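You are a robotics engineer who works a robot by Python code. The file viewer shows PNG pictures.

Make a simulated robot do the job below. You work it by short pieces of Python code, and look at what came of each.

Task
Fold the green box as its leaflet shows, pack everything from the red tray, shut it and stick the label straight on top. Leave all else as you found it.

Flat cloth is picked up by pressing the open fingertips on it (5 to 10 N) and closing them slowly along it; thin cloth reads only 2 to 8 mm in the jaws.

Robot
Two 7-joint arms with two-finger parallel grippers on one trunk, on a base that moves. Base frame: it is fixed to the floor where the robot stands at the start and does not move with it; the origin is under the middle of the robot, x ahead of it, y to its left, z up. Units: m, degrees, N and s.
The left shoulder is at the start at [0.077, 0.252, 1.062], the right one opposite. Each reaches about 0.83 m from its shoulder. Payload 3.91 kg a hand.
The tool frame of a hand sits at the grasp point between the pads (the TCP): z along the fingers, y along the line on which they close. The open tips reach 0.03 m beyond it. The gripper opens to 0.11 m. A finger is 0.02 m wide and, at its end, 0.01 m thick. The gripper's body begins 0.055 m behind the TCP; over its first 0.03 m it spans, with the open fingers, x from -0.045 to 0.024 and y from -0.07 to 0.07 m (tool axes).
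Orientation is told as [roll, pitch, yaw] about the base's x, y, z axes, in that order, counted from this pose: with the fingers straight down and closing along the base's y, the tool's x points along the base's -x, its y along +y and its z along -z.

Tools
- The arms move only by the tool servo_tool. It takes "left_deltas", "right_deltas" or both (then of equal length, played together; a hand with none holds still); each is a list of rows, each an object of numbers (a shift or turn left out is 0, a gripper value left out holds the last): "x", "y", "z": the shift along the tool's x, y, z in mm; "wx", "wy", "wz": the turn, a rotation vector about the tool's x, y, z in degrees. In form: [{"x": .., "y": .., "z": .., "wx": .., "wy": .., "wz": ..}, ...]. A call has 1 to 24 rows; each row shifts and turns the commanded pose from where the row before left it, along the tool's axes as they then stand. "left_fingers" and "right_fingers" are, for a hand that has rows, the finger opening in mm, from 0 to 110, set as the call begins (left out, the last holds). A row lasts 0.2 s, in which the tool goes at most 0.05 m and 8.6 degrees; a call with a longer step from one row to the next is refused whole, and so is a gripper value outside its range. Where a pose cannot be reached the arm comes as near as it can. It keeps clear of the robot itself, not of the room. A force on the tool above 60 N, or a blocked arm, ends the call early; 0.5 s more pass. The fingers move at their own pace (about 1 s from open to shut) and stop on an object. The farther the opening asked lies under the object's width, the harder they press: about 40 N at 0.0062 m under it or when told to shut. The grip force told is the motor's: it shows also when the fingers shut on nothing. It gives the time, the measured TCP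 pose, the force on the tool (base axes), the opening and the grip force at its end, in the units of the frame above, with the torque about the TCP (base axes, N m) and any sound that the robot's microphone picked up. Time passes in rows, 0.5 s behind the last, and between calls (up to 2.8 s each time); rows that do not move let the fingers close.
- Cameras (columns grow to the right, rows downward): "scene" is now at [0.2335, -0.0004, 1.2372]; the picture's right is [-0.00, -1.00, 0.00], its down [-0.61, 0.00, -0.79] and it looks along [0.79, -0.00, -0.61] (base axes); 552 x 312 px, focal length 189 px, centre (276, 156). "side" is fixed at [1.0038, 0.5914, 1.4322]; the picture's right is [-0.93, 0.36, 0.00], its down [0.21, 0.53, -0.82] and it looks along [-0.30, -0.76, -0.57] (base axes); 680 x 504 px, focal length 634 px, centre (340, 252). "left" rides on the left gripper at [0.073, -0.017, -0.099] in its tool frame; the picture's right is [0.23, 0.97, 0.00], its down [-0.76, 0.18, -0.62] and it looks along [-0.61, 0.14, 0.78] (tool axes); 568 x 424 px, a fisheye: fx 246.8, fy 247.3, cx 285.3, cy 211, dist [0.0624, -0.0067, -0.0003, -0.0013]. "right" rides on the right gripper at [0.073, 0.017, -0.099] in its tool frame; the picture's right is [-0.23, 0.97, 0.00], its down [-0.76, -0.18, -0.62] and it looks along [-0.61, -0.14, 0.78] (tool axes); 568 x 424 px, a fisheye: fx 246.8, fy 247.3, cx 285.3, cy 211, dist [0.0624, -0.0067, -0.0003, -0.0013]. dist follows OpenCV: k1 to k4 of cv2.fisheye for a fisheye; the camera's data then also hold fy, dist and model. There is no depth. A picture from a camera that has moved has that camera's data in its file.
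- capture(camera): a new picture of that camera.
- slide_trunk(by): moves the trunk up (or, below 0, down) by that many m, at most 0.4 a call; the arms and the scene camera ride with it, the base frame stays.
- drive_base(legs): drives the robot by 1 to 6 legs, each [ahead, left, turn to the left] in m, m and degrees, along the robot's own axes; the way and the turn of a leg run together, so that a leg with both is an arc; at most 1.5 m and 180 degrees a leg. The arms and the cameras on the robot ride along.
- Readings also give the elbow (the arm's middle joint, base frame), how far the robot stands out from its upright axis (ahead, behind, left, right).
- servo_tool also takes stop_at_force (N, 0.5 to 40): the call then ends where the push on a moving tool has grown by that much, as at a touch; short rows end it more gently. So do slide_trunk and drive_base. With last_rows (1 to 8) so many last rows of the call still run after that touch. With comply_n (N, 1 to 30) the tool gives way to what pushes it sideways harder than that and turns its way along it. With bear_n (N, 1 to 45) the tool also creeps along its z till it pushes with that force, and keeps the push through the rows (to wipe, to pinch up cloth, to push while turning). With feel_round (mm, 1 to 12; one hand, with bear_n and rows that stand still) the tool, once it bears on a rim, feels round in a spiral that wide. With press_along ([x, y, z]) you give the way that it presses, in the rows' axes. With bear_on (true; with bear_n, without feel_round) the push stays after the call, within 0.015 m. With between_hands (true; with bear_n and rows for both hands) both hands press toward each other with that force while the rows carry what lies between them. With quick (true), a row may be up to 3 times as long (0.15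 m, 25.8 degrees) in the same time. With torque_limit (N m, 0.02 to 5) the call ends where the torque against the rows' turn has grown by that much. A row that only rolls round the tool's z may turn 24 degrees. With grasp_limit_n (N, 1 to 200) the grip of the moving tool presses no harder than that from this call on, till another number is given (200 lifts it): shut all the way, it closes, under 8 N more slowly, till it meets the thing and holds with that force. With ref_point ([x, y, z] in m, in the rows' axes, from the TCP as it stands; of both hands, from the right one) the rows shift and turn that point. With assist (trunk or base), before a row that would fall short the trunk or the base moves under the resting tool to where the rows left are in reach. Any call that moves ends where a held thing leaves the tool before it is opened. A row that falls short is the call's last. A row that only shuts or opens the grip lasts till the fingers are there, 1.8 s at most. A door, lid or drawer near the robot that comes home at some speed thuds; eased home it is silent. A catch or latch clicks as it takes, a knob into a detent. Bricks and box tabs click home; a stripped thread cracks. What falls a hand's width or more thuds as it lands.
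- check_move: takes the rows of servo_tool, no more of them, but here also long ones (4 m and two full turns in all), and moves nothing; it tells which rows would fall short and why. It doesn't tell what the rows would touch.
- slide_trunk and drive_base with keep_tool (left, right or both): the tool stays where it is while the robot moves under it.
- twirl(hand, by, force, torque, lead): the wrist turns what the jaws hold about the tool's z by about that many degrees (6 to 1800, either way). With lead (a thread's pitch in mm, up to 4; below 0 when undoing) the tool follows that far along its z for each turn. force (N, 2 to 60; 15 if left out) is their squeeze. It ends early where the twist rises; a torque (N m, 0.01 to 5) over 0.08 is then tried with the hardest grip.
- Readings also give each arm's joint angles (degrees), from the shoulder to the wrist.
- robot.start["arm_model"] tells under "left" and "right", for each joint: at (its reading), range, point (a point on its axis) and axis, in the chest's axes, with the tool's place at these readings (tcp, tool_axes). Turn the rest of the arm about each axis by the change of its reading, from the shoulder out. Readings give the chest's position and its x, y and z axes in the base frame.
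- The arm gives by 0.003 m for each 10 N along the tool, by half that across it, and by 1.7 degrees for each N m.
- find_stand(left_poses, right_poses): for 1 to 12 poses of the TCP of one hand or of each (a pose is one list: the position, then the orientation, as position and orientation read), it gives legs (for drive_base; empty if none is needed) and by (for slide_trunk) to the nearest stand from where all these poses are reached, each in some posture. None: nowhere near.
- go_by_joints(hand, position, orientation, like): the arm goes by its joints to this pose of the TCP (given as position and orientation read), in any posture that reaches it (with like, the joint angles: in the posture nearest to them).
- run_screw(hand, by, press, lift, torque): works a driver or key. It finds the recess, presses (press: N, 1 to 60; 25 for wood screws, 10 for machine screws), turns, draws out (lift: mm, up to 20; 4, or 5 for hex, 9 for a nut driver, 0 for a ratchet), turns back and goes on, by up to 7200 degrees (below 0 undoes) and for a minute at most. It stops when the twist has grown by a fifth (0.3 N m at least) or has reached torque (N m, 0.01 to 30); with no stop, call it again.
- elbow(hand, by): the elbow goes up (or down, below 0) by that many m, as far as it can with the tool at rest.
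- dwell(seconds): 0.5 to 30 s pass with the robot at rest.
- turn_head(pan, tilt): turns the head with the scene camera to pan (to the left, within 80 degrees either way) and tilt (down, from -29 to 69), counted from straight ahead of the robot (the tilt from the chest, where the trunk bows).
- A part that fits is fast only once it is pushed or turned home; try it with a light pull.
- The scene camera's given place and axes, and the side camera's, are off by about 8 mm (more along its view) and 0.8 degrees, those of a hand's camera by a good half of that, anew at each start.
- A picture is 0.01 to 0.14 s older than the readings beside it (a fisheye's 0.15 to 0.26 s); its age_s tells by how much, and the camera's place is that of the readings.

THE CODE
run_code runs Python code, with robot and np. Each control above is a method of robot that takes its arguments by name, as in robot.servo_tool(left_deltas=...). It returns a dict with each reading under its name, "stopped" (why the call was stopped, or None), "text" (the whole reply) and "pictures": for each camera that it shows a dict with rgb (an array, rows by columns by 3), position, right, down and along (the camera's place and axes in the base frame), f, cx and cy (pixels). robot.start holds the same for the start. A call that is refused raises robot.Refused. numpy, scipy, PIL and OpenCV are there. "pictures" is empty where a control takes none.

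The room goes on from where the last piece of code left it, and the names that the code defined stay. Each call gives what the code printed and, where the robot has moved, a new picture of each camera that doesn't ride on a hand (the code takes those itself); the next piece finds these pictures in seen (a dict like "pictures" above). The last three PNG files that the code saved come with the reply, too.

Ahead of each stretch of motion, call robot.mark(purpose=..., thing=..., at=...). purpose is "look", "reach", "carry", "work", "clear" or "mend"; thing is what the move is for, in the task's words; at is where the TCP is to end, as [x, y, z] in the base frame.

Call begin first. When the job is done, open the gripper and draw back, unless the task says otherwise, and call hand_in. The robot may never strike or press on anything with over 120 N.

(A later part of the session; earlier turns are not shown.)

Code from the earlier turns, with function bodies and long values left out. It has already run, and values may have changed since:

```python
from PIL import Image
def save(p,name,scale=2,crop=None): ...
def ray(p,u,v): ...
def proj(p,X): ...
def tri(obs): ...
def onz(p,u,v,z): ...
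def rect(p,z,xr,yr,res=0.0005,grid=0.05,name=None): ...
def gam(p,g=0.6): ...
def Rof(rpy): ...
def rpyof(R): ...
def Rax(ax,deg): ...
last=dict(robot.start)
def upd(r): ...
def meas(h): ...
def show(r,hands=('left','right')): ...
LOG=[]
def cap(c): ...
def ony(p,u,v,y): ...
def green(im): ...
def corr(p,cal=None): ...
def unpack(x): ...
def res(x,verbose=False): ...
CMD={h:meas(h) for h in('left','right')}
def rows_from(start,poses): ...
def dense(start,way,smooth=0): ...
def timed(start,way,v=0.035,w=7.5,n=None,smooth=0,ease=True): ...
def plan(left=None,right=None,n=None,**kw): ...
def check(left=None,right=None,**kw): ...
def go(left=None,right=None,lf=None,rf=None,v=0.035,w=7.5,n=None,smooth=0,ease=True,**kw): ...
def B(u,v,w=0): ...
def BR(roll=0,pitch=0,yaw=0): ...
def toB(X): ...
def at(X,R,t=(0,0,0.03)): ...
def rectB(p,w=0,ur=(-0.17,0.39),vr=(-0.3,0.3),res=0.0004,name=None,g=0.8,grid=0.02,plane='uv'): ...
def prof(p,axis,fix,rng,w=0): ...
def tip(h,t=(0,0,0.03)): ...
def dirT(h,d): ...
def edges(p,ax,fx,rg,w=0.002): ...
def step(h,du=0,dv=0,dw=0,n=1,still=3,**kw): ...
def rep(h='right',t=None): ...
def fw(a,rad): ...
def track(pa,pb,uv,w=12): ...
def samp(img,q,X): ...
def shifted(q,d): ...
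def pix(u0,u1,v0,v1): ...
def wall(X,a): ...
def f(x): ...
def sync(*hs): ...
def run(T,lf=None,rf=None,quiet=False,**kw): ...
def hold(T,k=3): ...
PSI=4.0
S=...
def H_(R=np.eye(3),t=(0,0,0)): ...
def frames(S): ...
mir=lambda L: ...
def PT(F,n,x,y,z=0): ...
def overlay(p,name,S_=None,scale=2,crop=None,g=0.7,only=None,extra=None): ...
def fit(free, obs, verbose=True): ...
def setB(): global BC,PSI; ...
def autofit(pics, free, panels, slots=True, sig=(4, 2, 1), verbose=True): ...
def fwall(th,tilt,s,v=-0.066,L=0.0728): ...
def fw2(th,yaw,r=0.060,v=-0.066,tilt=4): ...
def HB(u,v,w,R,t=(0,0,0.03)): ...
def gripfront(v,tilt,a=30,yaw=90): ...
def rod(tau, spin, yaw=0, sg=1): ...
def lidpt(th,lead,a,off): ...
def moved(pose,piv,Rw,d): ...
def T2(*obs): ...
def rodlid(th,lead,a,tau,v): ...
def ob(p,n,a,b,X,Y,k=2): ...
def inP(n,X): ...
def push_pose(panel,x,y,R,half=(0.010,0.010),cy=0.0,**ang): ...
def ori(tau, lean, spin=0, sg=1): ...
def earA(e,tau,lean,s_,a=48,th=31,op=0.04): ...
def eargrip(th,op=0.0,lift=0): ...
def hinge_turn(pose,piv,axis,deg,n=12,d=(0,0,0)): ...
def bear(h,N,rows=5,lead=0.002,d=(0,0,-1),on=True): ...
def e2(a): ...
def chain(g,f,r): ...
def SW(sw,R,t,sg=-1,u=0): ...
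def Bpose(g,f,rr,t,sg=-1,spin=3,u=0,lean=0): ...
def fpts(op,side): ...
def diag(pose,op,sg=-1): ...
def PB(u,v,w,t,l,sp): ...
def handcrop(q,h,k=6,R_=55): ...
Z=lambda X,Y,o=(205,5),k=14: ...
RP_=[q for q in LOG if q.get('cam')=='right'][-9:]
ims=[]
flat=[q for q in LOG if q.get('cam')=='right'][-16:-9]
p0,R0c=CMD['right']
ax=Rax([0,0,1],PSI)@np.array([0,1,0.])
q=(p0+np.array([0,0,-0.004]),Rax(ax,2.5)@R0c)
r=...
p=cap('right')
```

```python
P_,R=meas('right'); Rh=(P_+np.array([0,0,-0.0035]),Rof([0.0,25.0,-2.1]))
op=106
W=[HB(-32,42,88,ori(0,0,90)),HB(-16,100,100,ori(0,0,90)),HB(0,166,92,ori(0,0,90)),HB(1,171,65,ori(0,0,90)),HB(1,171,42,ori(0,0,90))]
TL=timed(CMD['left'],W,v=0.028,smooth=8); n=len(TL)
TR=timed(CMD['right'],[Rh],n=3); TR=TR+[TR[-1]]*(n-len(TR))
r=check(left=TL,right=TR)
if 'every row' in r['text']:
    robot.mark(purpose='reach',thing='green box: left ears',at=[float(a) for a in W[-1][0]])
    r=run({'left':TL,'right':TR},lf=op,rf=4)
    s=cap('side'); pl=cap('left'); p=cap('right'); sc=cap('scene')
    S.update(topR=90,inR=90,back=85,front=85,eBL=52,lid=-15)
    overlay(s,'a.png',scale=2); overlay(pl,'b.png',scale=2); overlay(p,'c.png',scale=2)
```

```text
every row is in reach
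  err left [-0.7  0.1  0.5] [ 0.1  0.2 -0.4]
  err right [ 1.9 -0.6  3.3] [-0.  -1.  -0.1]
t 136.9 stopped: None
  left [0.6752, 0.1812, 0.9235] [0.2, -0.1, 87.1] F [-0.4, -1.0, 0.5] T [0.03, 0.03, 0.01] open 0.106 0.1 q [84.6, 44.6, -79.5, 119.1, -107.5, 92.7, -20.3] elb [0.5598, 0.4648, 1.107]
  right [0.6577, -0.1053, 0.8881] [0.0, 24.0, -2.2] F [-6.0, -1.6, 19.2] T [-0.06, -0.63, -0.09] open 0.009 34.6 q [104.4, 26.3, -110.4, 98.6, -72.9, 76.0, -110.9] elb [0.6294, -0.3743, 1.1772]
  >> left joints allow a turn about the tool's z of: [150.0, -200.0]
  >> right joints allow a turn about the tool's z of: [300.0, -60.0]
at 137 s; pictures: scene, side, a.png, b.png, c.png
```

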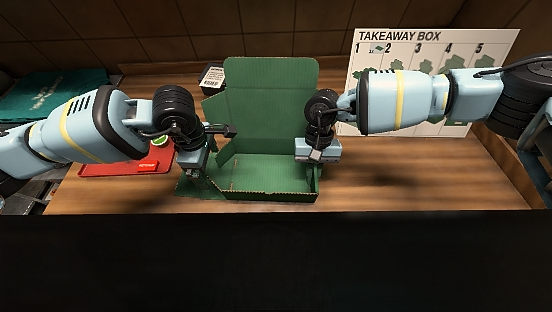

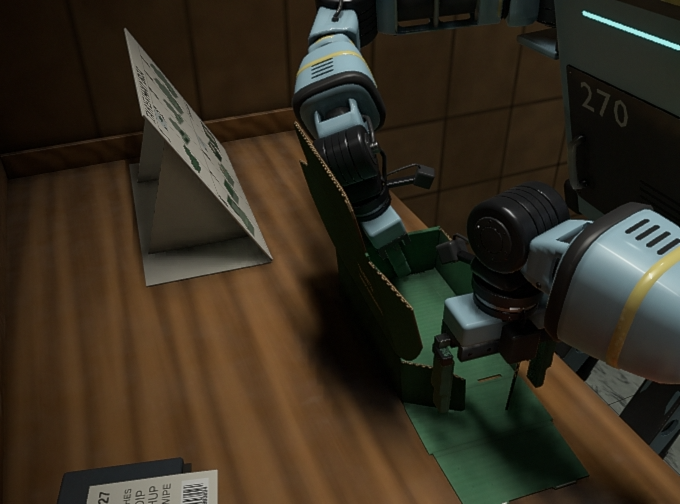

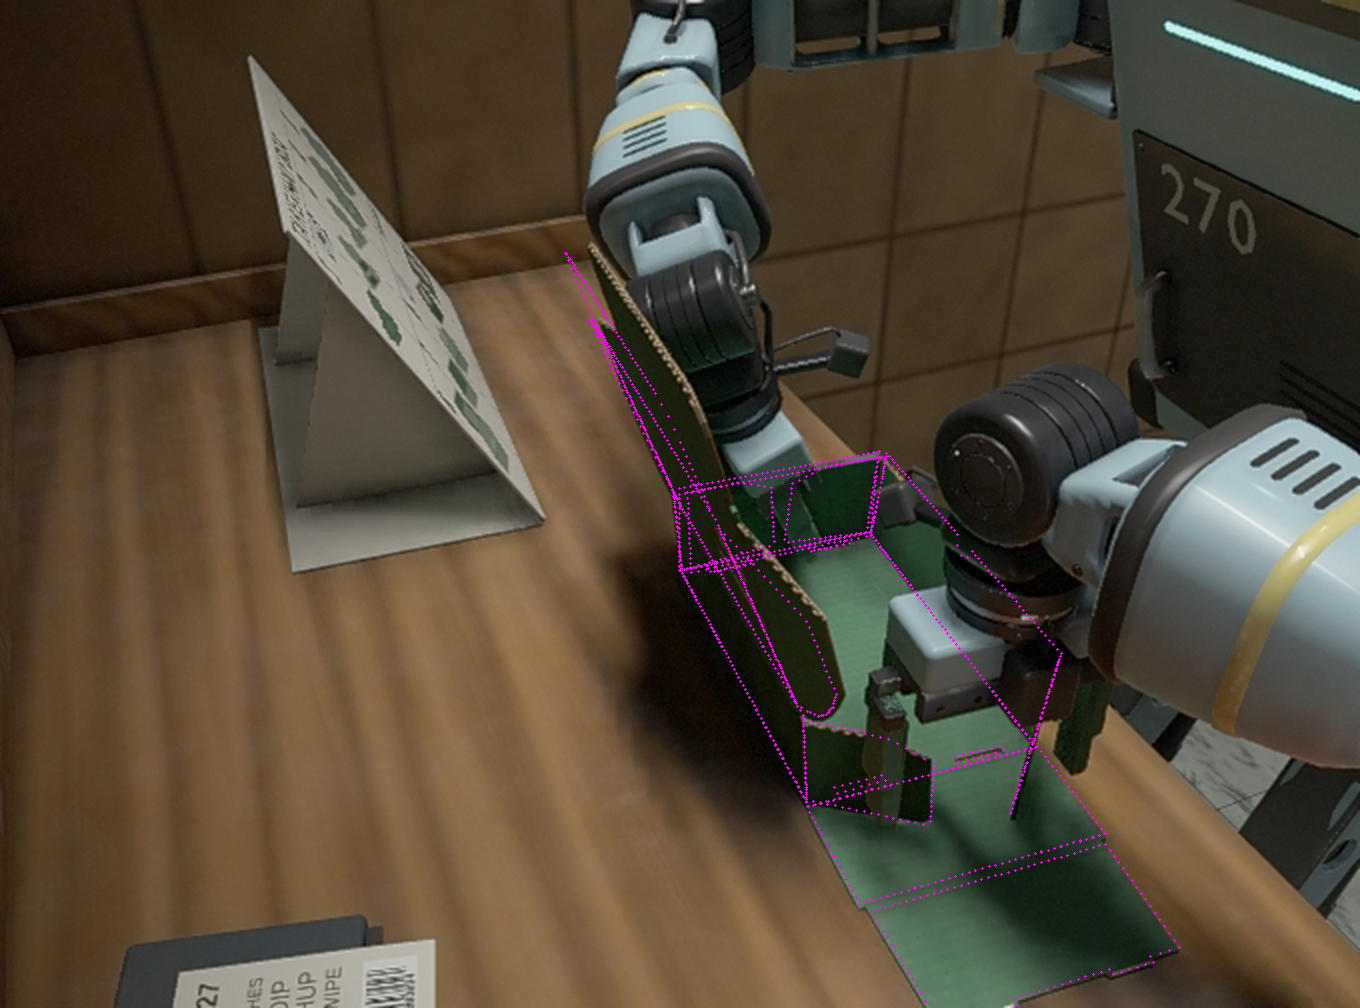

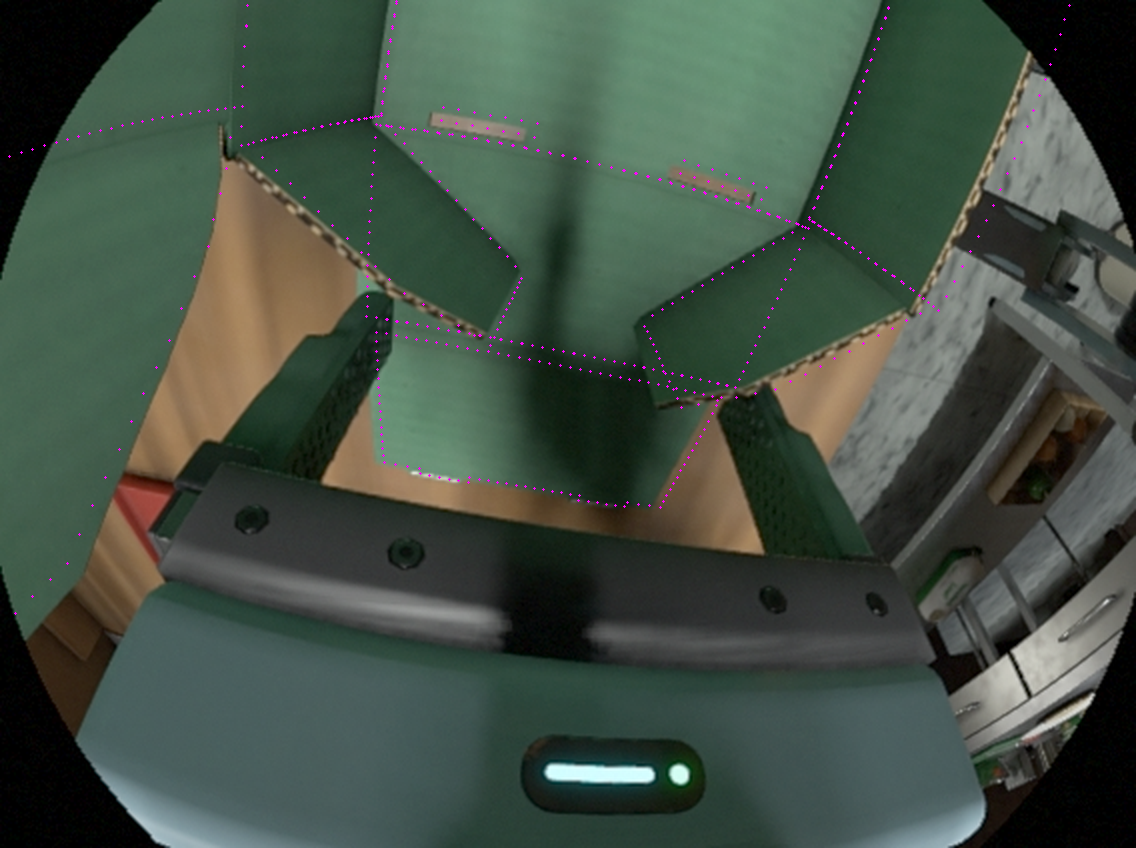

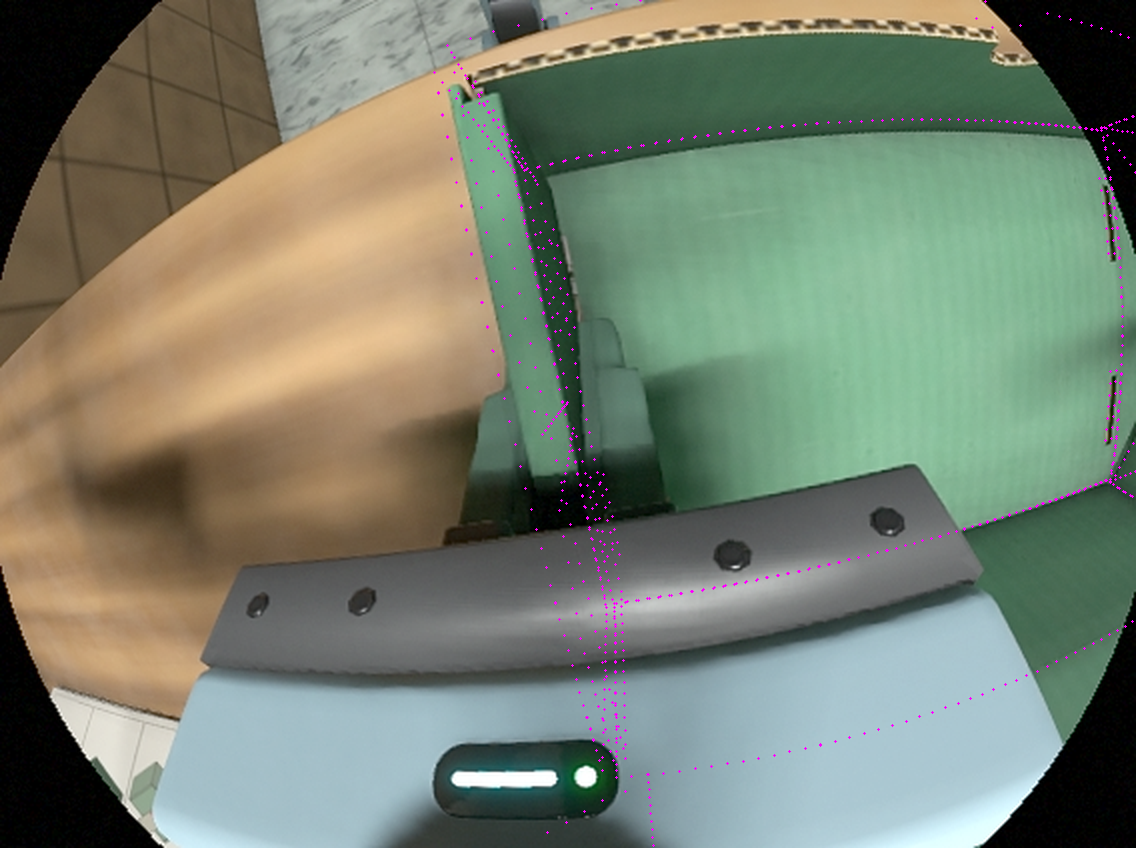

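```python
OBS=[ob(pl,'back',-117,0,372,119),ob(pl,'front',117,0,802,224),ob(pl,'front',117,72.3,912,313),ob(pl,'back',-117,72.4,228,153),ob(pl,'base',55.8,114,431,119),ob(pl,'base',-55.8,114,753,198),ob(pl,'eBL',55,73,484,335),ob(pl,'eFL',-55,73,658,405),ob(pl,'inL',70.5,71.6,378,462),
 ob(p,'front',-117,72.3,476,80),ob(p,'outR',77.5,73,457,92),ob(p,'back',-117,0,1110,481)]
fit(['x','y','psi','front','back','eBL','eFL'],OBS); setB()
print(tip('left'),tip('right'))
R90=ori(0,0,90)
W=[HB(1.5,150,41,R90),HB(1.5,76,41,R90)]
r=check(left=W)
```

```text
{'x': np.float64(0.6713), 'y': np.float64(0.0129), 'psi': np.float64(-2.4703), 'front': np.float64(88.5453), 'back': np.float64(84.2691), 'eBL': np.float64(56.8055), 'eFL': np.float64(42.1254)} res [-1.   1.8 -2.  -0.7  0.6 -1.  -1.7  2.4 -0.5  0.9 -0.5 -0.2  1.9  2.  -1.6  1.2 -0.4  1.6 -3.5  0.3 -1.9 -2.5 -0.5  2.8]
[ -3.4 168.4  42.5] [ -20.7 -118.7    9.7]
every row is in reach
at 137 s; pictures: scene, side
```

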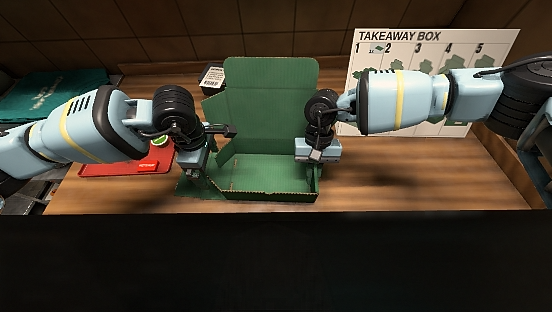

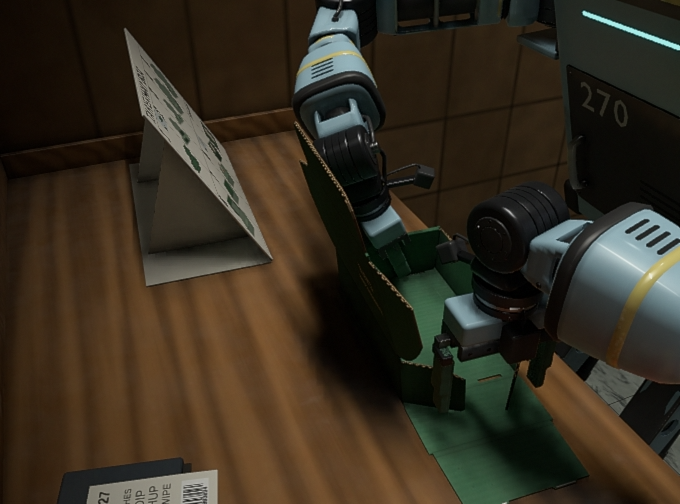

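```python
W=[HB(1.5,152,41,R90),HB(1.5,78,41,R90)]
robot.mark(purpose='work',thing='green box: left ears in',at=[float(a) for a in W[-1][0]])
r=go(left=W,v=0.013,smooth=3)
print(tip('left'),last['right_contact_force'],last['right_ft_torque'])
s=cap('side'); pl=cap('left')
S.update(eBL=165,eFL=167)
overlay(pl,'b.png',scale=2)
```

```text
err left [-0.5  0.9 -0.3] [ 0.4  0.2 -0.4]
t 138.8 stopped: None
  left [0.6756, 0.0916, 0.9217] [0.2, -0.4, 87.1] F [0.1, 1.8, -1.2] T [0.07, 0.02, -0.02] open 0.1059 0.2 q [86.2, 29.4, -82.0, 113.0, -108.6, 94.9, -11.4] elb [0.6019, 0.3914, 1.0973]
  >> left joints allow a turn about the tool's z of: [160.0, -190.0]
[ 0.8 79.  40.7] [-4.2, -1.5, 18.2] [-0.11, -0.47, -0.02]
at 139 s; pictures: scene, side, b.png
```

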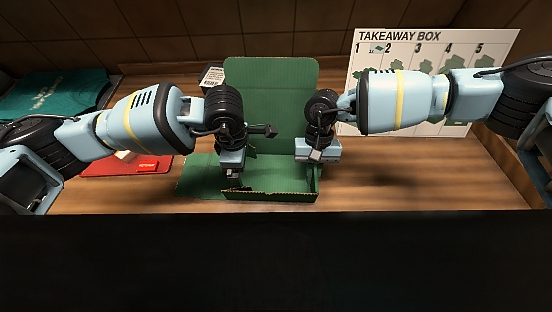

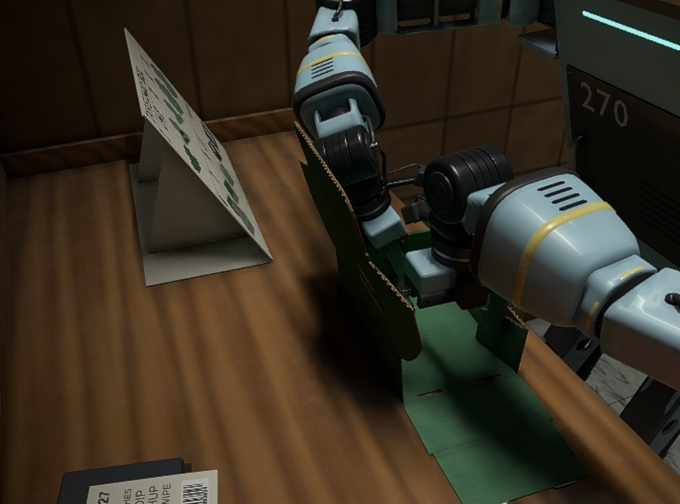

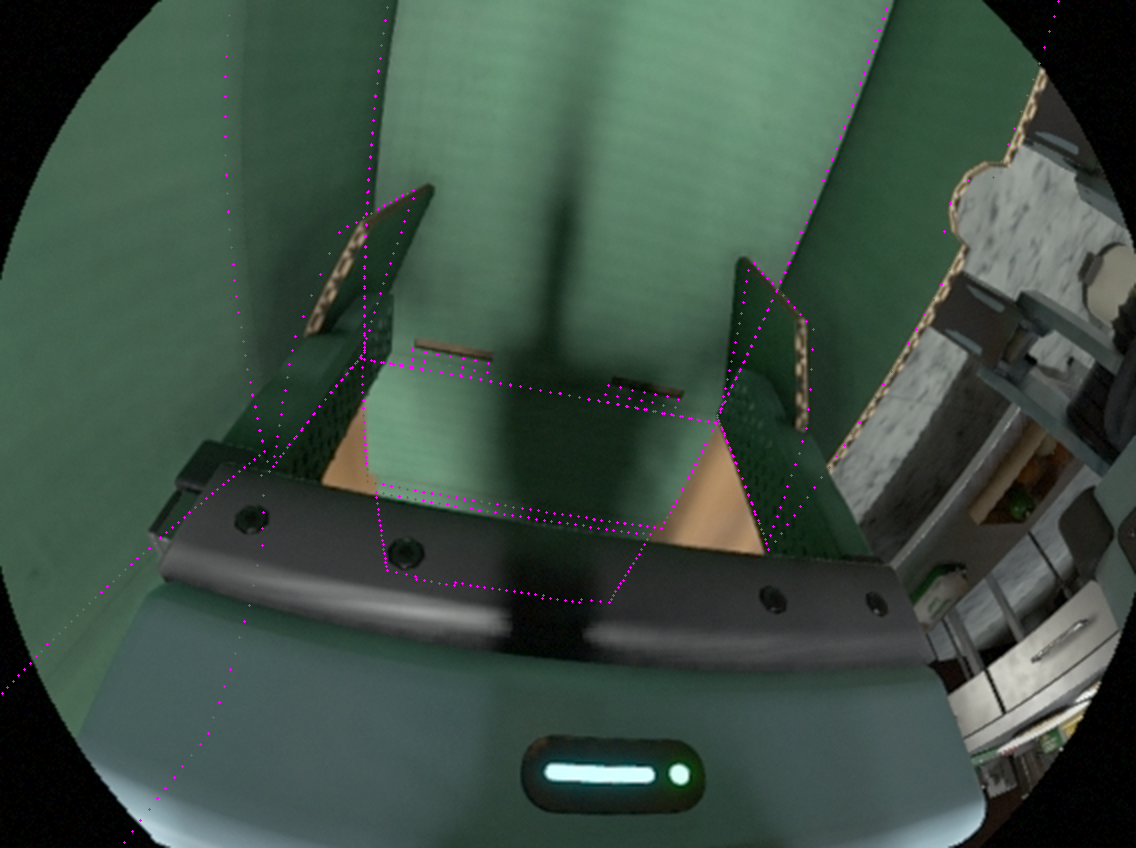

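```python
UL=-40
def tryL(sp):
    LS=ori(42,0,sp)
    W=[HB(1.5,125,52,R90),HB(-2,165,84,ori(6,0,76)),HB(-18,240,98,ori(22,0,45)),HB(-36,296,80,ori(37,0,sp+8)),HB(UL,302,45,LS),HB(UL,299,24,LS)]
    return W,LS
Rflat=CMD['right']
axu=Rax([0,0,1],PSI)@np.array([1.,0,0]); pivR=B(0,-0.1215,-0.001)
Rup=moved(Rflat,pivR,Rax(axu,8),np.zeros(3))
for sp in (6,14):
    W,LS=tryL(sp); r=check(left=W,right=[Rflat]*2+[Rup]*4)
    if 'every row' in r['text']: break
print(sp)
```

```text
every row is in reach
6
at 139 s; pictures: scene, side
```

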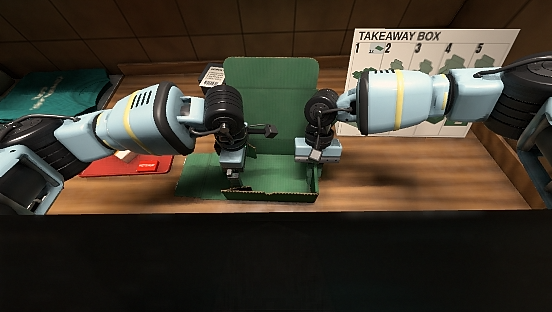

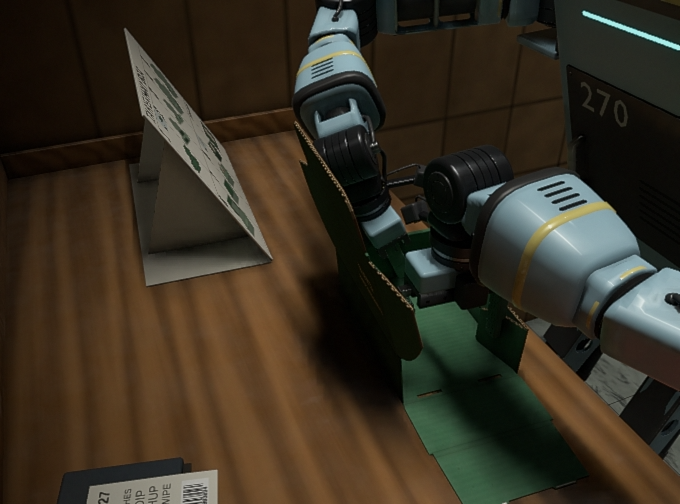

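```python
TL=timed(CMD['left'],W,v=0.03,w=8.3,smooth=8); n=len(TL); print(n)
k=6
TR=[Rflat]*k+hinge_turn(Rflat,pivR,axu,8,n=6); TR=TR+[TR[-1]]*(n-len(TR))
for a,b in zip(TL,TR): print((toB(a[0]+a[1]@np.array([0,0,0.03]))*1000).round(0),end=' ')
robot.mark(purpose='reach',thing='green box: left side wall\'s free edge',at=[float(a) for a in W[-1][0]])
r=run({'left':TL,'right':TR},lf=0)
s=cap('side'); pl=cap('left'); p=cap('right'); sc=cap('scene')
Sflat=dict(S); S.update(eBL=83,eFL=83,back=86); Sflat=dict(S)
c_=moved((np.array([S['x'],S['y'],S['z']]),np.eye(3)),pivR,Rax(axu,8),np.zeros(3))[0]
St={**S,'x':c_[0],'y':c_[1],'z':c_[2],'roll':8}
overlay(s,'a.png',St,scale=2); overlay(pl,'b.png',St,scale=2); overlay(sc,'c.png',St,scale=4,crop=(100,40,400,230))
```

```text
15
[ 1. 92. 44.] [  1. 121.  52.] [ -0. 144.  67.] [ -2. 165.  83.] [ -5. 182.  87.] [ -9. 200.  90.] [-13. 217.  94.] [-17. 235.  97.] [-21. 249.  95.] [-25. 262.  91.] [-29. 276.  86.] [-33. 289.  82.] [-38. 298.  66.] [-40. 301.  38.] [-40. 299.  24.]   err left [ 0.  -0.2  1.4] [-0.2 -0.1 -0.1]
  err right [2.  0.3 3.7] [-0.4 -0.9 -0.3]
t 142.3 stopped: None
  left [0.6451, 0.3332, 0.8987] [-42.0, 3.9, 1.9] F [0.4, -0.4, 0.1] T [-0.04, 0.0, 0.0] open 0.0 30.0 q [62.3, 79.8, -68.7, 107.7, -59.6, 57.3, -168.7] elb [0.3892, 0.5759, 1.1521]
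  right [0.6576, -0.1093, 0.8886] [8.4, 23.8, 1.1] F [-6.0, -3.0, 18.8] T [-0.2, -0.57, -0.08] open 0.009 34.5 q [102.5, 31.2, -108.1, 100.6, -72.7, 71.9, -116.2] elb [0.6172, -0.3981, 1.1699]
  >> left joints allow a turn about the tool's z of: [0.0, -340.0]
  >> right joints allow a turn about the tool's z of: [310.0, -50.0]
at 142 s; pictures: scene, side, a.png, b.png, c.png
```

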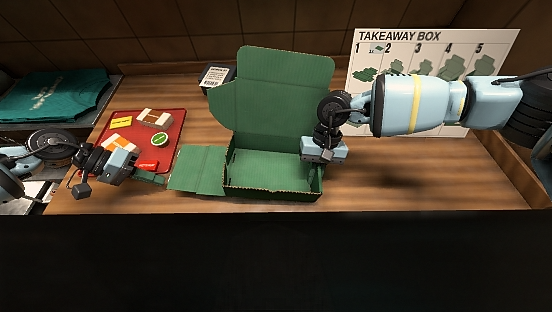

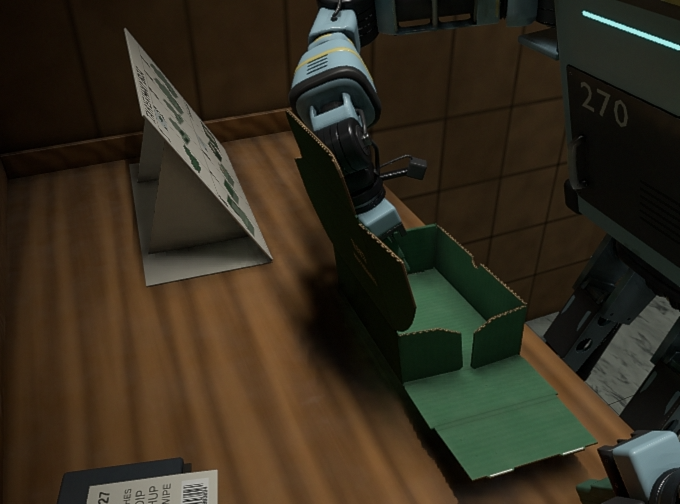

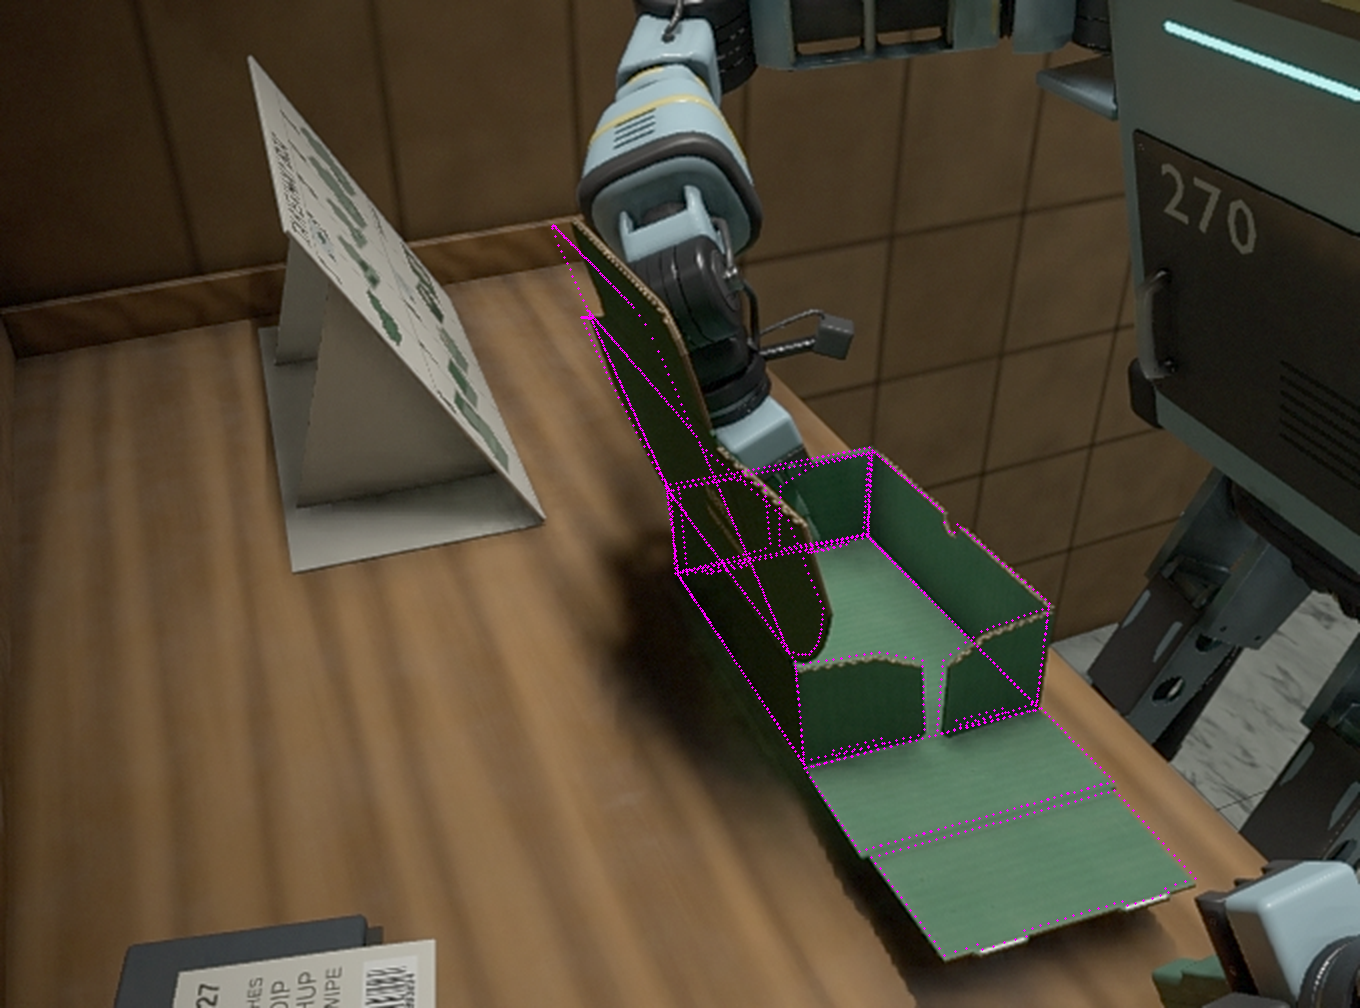

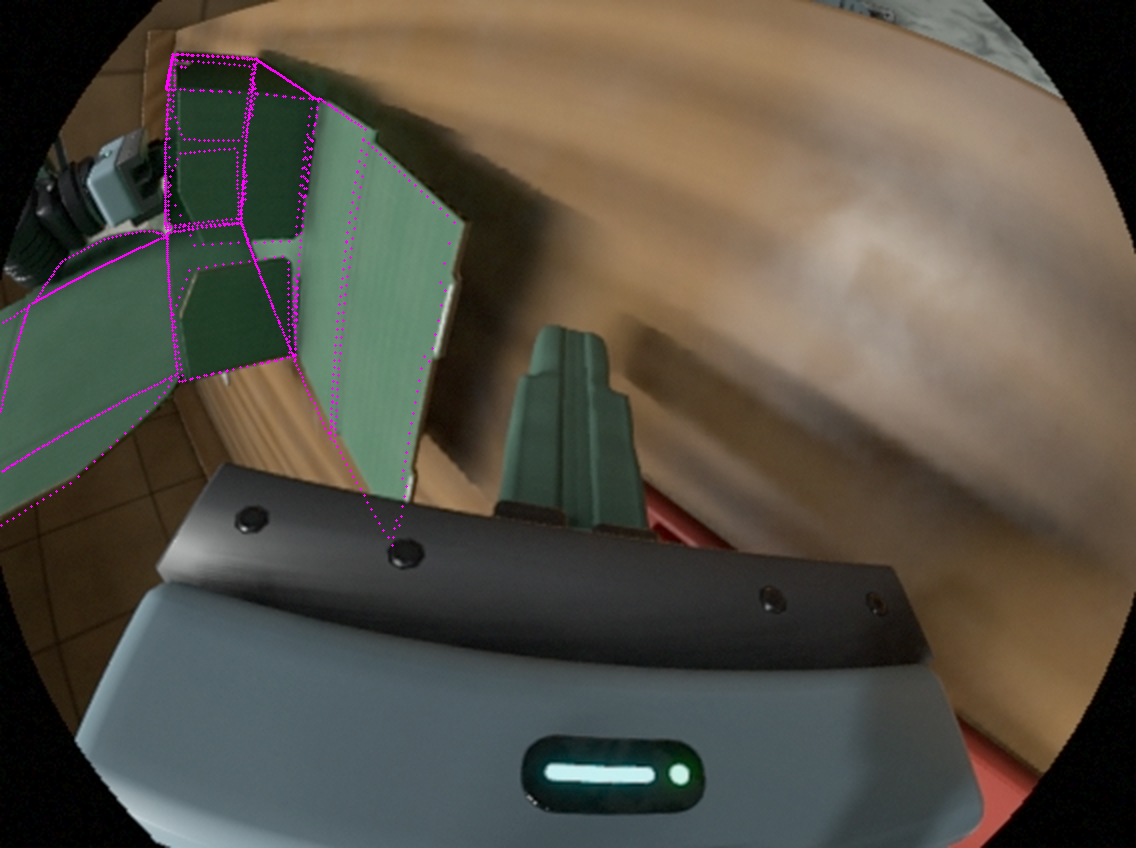

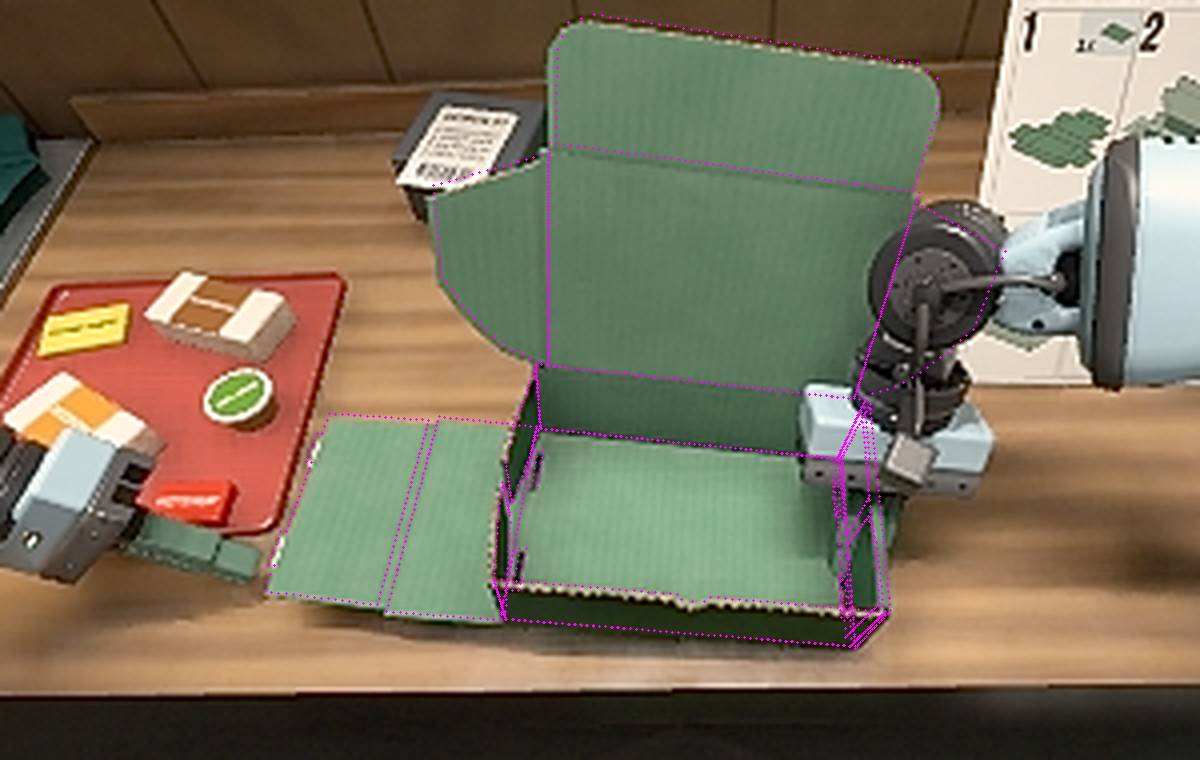

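```python
OP=0.050
def Bpose(g,f,rr,t,sg=1,spin=3,u=0,lean=0):
    a=g+f; R=ori(t,lean,spin,sg); y=-sg
    k=np.clip((a-(180-t))/20+0.5,0,1)
    return SW(chain(g,f,rr),R,(0,y*(OP/2+0.010*(1-k)),0.03),sg,u)
def PL(s_,w,t,l,sp=0,u=UL): return HB(u,120.3+s_,w,ori(t,l,sp,1),(0,-OP/2,0.03))
way=[HB(UL,266,24,LS),HB(UL,260,30,LS),HB(UL,256,44,ori(40,0,5))]
w2=[Bpose(g,f,rr,t,1,sp,UL) for g,f,rr,t,sp in[(32,8,52,39,5),(44,10,51,38,4),(56,10,48,36,3),(68,11,44,35,2),(78,12,41,35,1),(87,16,39,35,0)]]
w3=[Bpose(g,f,rr,t,1,0,UL,l) for g,f,rr,t,l in[(89,28,39,35,0),(90,42,39,35,1),(90,58,37,35,3),(90,75,35,35,5),(90,90,33,34,7)]]
w4=[PL(-39.5,62,25,12),PL(-37,47,14,18),PL(-32,36,5,23),PL(-28,30,0,26)]
Rpre=moved(Rflat,pivR,Rax(axu,-1.0),np.zeros(3))
for q in w3+w4: diag(q,50,1)
wp=[HB(-26,117.2,27.5,ori(0,30,0),(0,0,0))]
r=check(left=way+w2+w3+w4+wp,right=[Rpre])
```

```text
phi 25 r 38 B [-30. 103. 115.] | front 0  | out 0  | Atip [-40. 153.  80.] minw 75
phi 42 r 39 B [-30.  93. 109.] | front 0  | out 0  | Atip [-41. 142.  75.] minw 69
phi 59 r 33 B [-30.  89.  97.] | front 0  | out 83 [-52. 130.  69.] | Atip [-42. 130.  69.] minw 63
phi 76 r 35 B [-30.  83.  88.] | front 0  | out 88 [-52. 124.  61.] | Atip [-42. 124.  60.] minw 53
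phi 92 r 33 B [-30.  83.  78.] | front 0  | out 87 [-53. 124.  52.] | Atip [-43. 124.  51.] minw 44
phi 118 r 38 B [-30.  81.  60.] | front 0  | out 84 [-54. 126.  43.] | Atip [-44. 126.  41.] minw 35
phi 137 r 44 B [-30.  83.  44.] | front 0  | out 75 [-43. 140.  71.] | Atip [-44. 132.  35.] minw 30
phi 150 r 50 B [-31.  88.  32.] | front 0  | out 74 [-36. 141.  70.] | Atip [-42. 138.  32.] minw 27
phi 157 r 53 B [-31.  92.  26.] | front 0  | out 74 [ -9. 142.  71.] | Atip [-40. 142.  30.] minw 26
every row is in reach
at 142 s; pictures: scene, side
```

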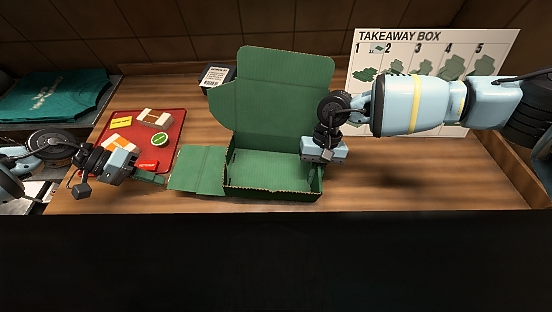

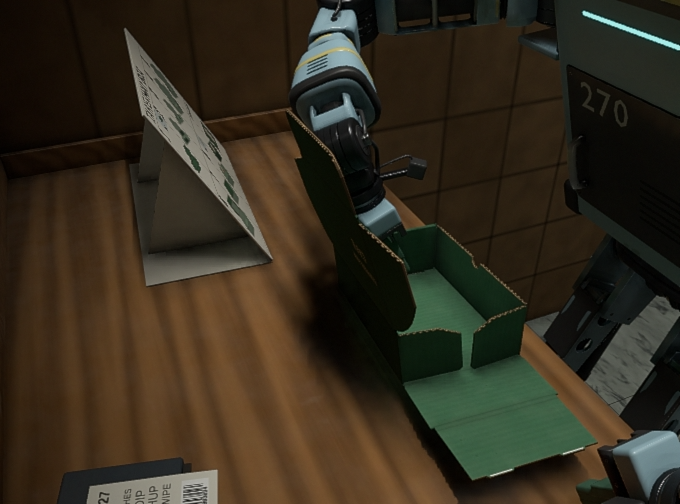

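```python
TL=timed(CMD['left'],way,v=0.011,smooth=3); n=len(TL); k=3
TR=[CMD['right']]*k+timed(CMD['right'],[Rpre],n=n-k)
print(n,len(TR))
robot.mark(purpose='work',thing='green box: left side wall up',at=[float(a) for a in w2[-1][0]])
r=run({'left':TL,'right':TR})
if not r['stopped'] and np.linalg.norm(last['left_contact_force'])<6:
    r=run(hold(plan(left=w2,v=0.016,smooth=4),1),lf=50)
print(last['right_contact_force'],last['right_ft_torque'],last['right_orientation'])
s=cap('side'); pl=cap('left'); p=cap('right'); sc=cap('scene')
S.update(outL=87,topL=8,inL=8,eBL=88,eFL=88)
overlay(s,'a.png',scale=2); overlay(pl,'b.png',scale=2); overlay(p,'c.png',scale=2)
```

```text
7 7
  err left [ 0.9 -0.8 -1. ] [-0.   0.1 -0.2]
  err right [2.4 1.1 3.5] [ 0.6 -1.  -0.3]
t 144.0 stopped: None
  left [0.6441, 0.2888, 0.917] [-39.9, 3.3, 1.2] F [-0.2, 0.3, -1.5] T [0.03, -0.03, -0.02] open 0.0 29.8 q [68.7, 77.9, -71.8, 115.4, -67.2, 55.8, -156.3] elb [0.4013, 0.572, 1.1538]
  right [0.6582, -0.103, 0.8882] [-0.4, 24.0, -2.6] F [-2.4, -4.0, 19.9] T [0.07, -0.31, 0.03] open 0.009 34.6 q [105.4, 25.7, -111.3, 98.5, -72.4, 75.5, -110.6] elb [0.6314, -0.3699, 1.181]
  >> left joints allow a turn about the tool's z of: [10.0, -330.0]
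  >> right joints allow a turn about the tool's z of: [300.0, -60.0]
  err left [ 0.1  1.7 -0.1] [-0.1  0.3  0.2]
t 146.8 stopped: None
  left [0.6384, 0.178, 0.9731] [-35.1, 0.3, -2.3] F [0.9, 0.3, 0.8] T [-0.01, -0.02, -0.01] open 0.0498 0.1 q [78.3, 64.7, -71.1, 128.1, -85.1, 61.6, -126.0] elb [0.4724, 0.5424, 1.131]
  >> left joints allow a turn about the tool's z of: [40.0, -300.0]
[-3.2, -2.8, 20.1] [0.16, -0.49, -0.12] [-0.6, 23.8, -2.7]
at 147 s; pictures: scene, side, a.png, b.png, c.png
```

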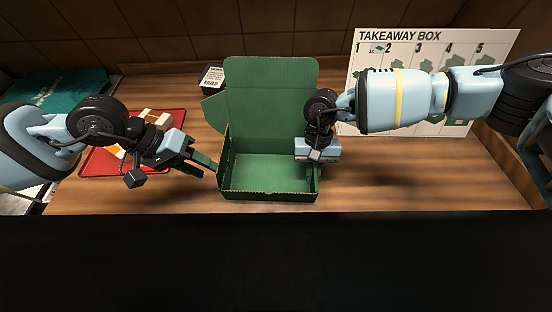

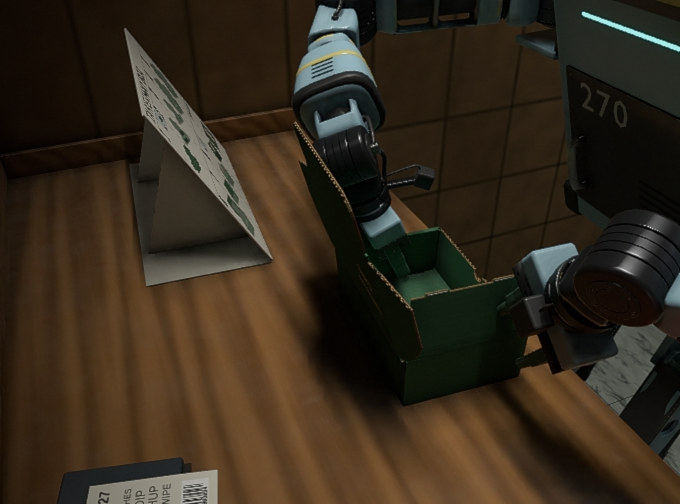

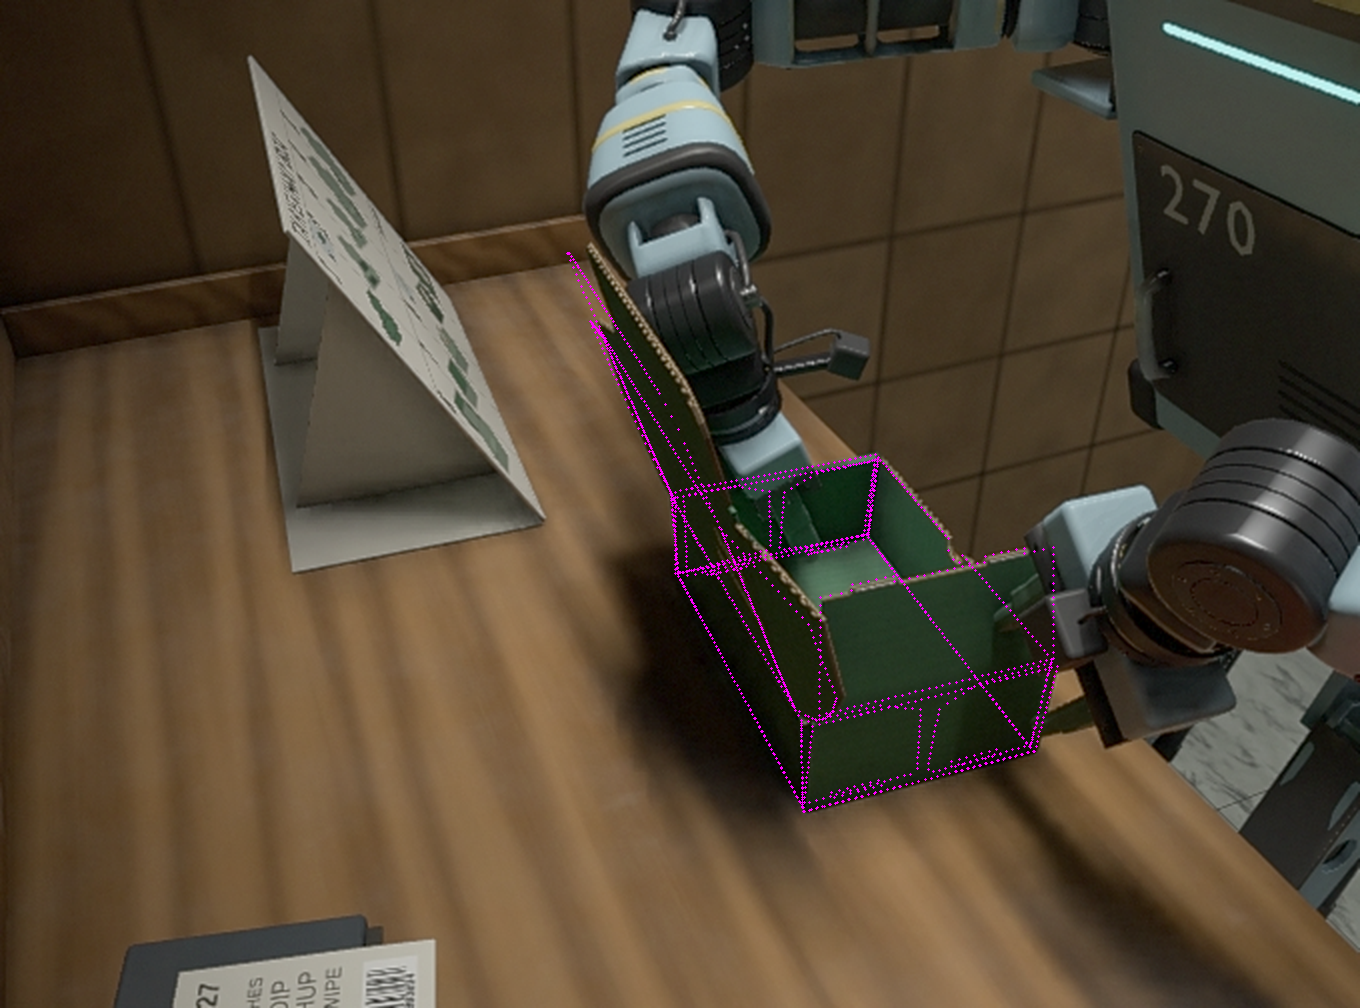

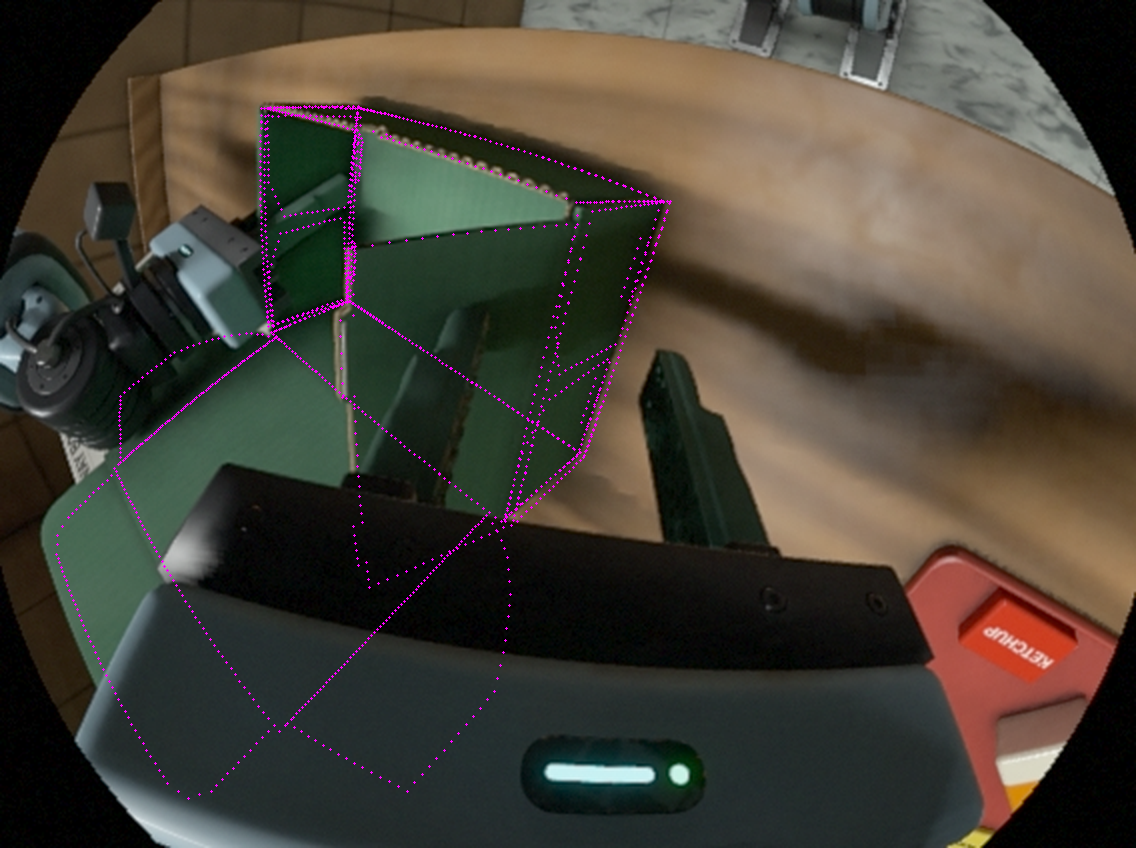

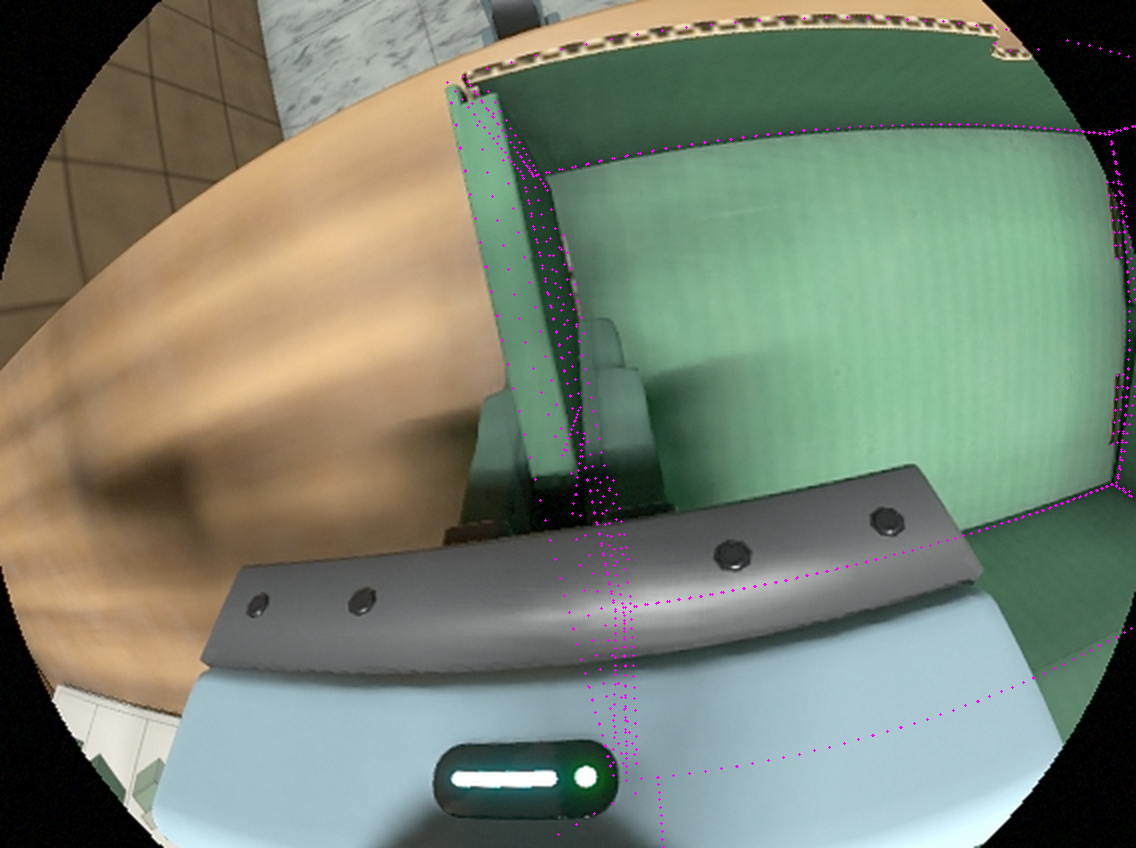

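```python
robot.mark(purpose='work',thing='green box: left inner wall down',at=[float(a) for a in w4[-1][0]])
r=go(left=w3+w4,v=0.012,w=6,smooth=4,stop_at_force=15)
diag(meas('left'),50,1)
print(last['right_contact_force'],last['right_ft_torque'],last['right_orientation'])
s=cap('side'); pl=cap('left'); p=cap('right'); sc=cap('scene')
S.update(outL=90,topL=35,inL=122,eBL=90,eFL=90)
overlay(s,'a.png',scale=2); overlay(pl,'b.png',scale=2); overlay(p,'c.png',scale=2)
```

```text
err left [-0.4 -0.3  1.4] [-0.1  0.  -0.1]
t 151.1 stopped: None
  left [0.6491, 0.1309, 0.9094] [-0.1, 26.0, -2.6] F [-0.1, -1.9, 1.4] T [-0.07, -0.03, 0.0] open 0.0499 1.4 q [88.6, 32.4, -86.9, 102.2, -83.8, 96.1, -112.2] elb [0.6018, 0.4049, 1.1089]
  >> left joints allow a turn about the tool's z of: [60.0, -300.0]
phi 156 r 52 B [-31.  92.  27.] | front 0  | out 74 [-11. 142.  70.] | Atip [-40. 142.  31.] minw 27
[-3.2, -2.5, 18.8] [0.15, -0.47, -0.08] [-0.6, 23.8, -2.7]
at 151 s; pictures: scene, side, a.png, b.png, c.png
```

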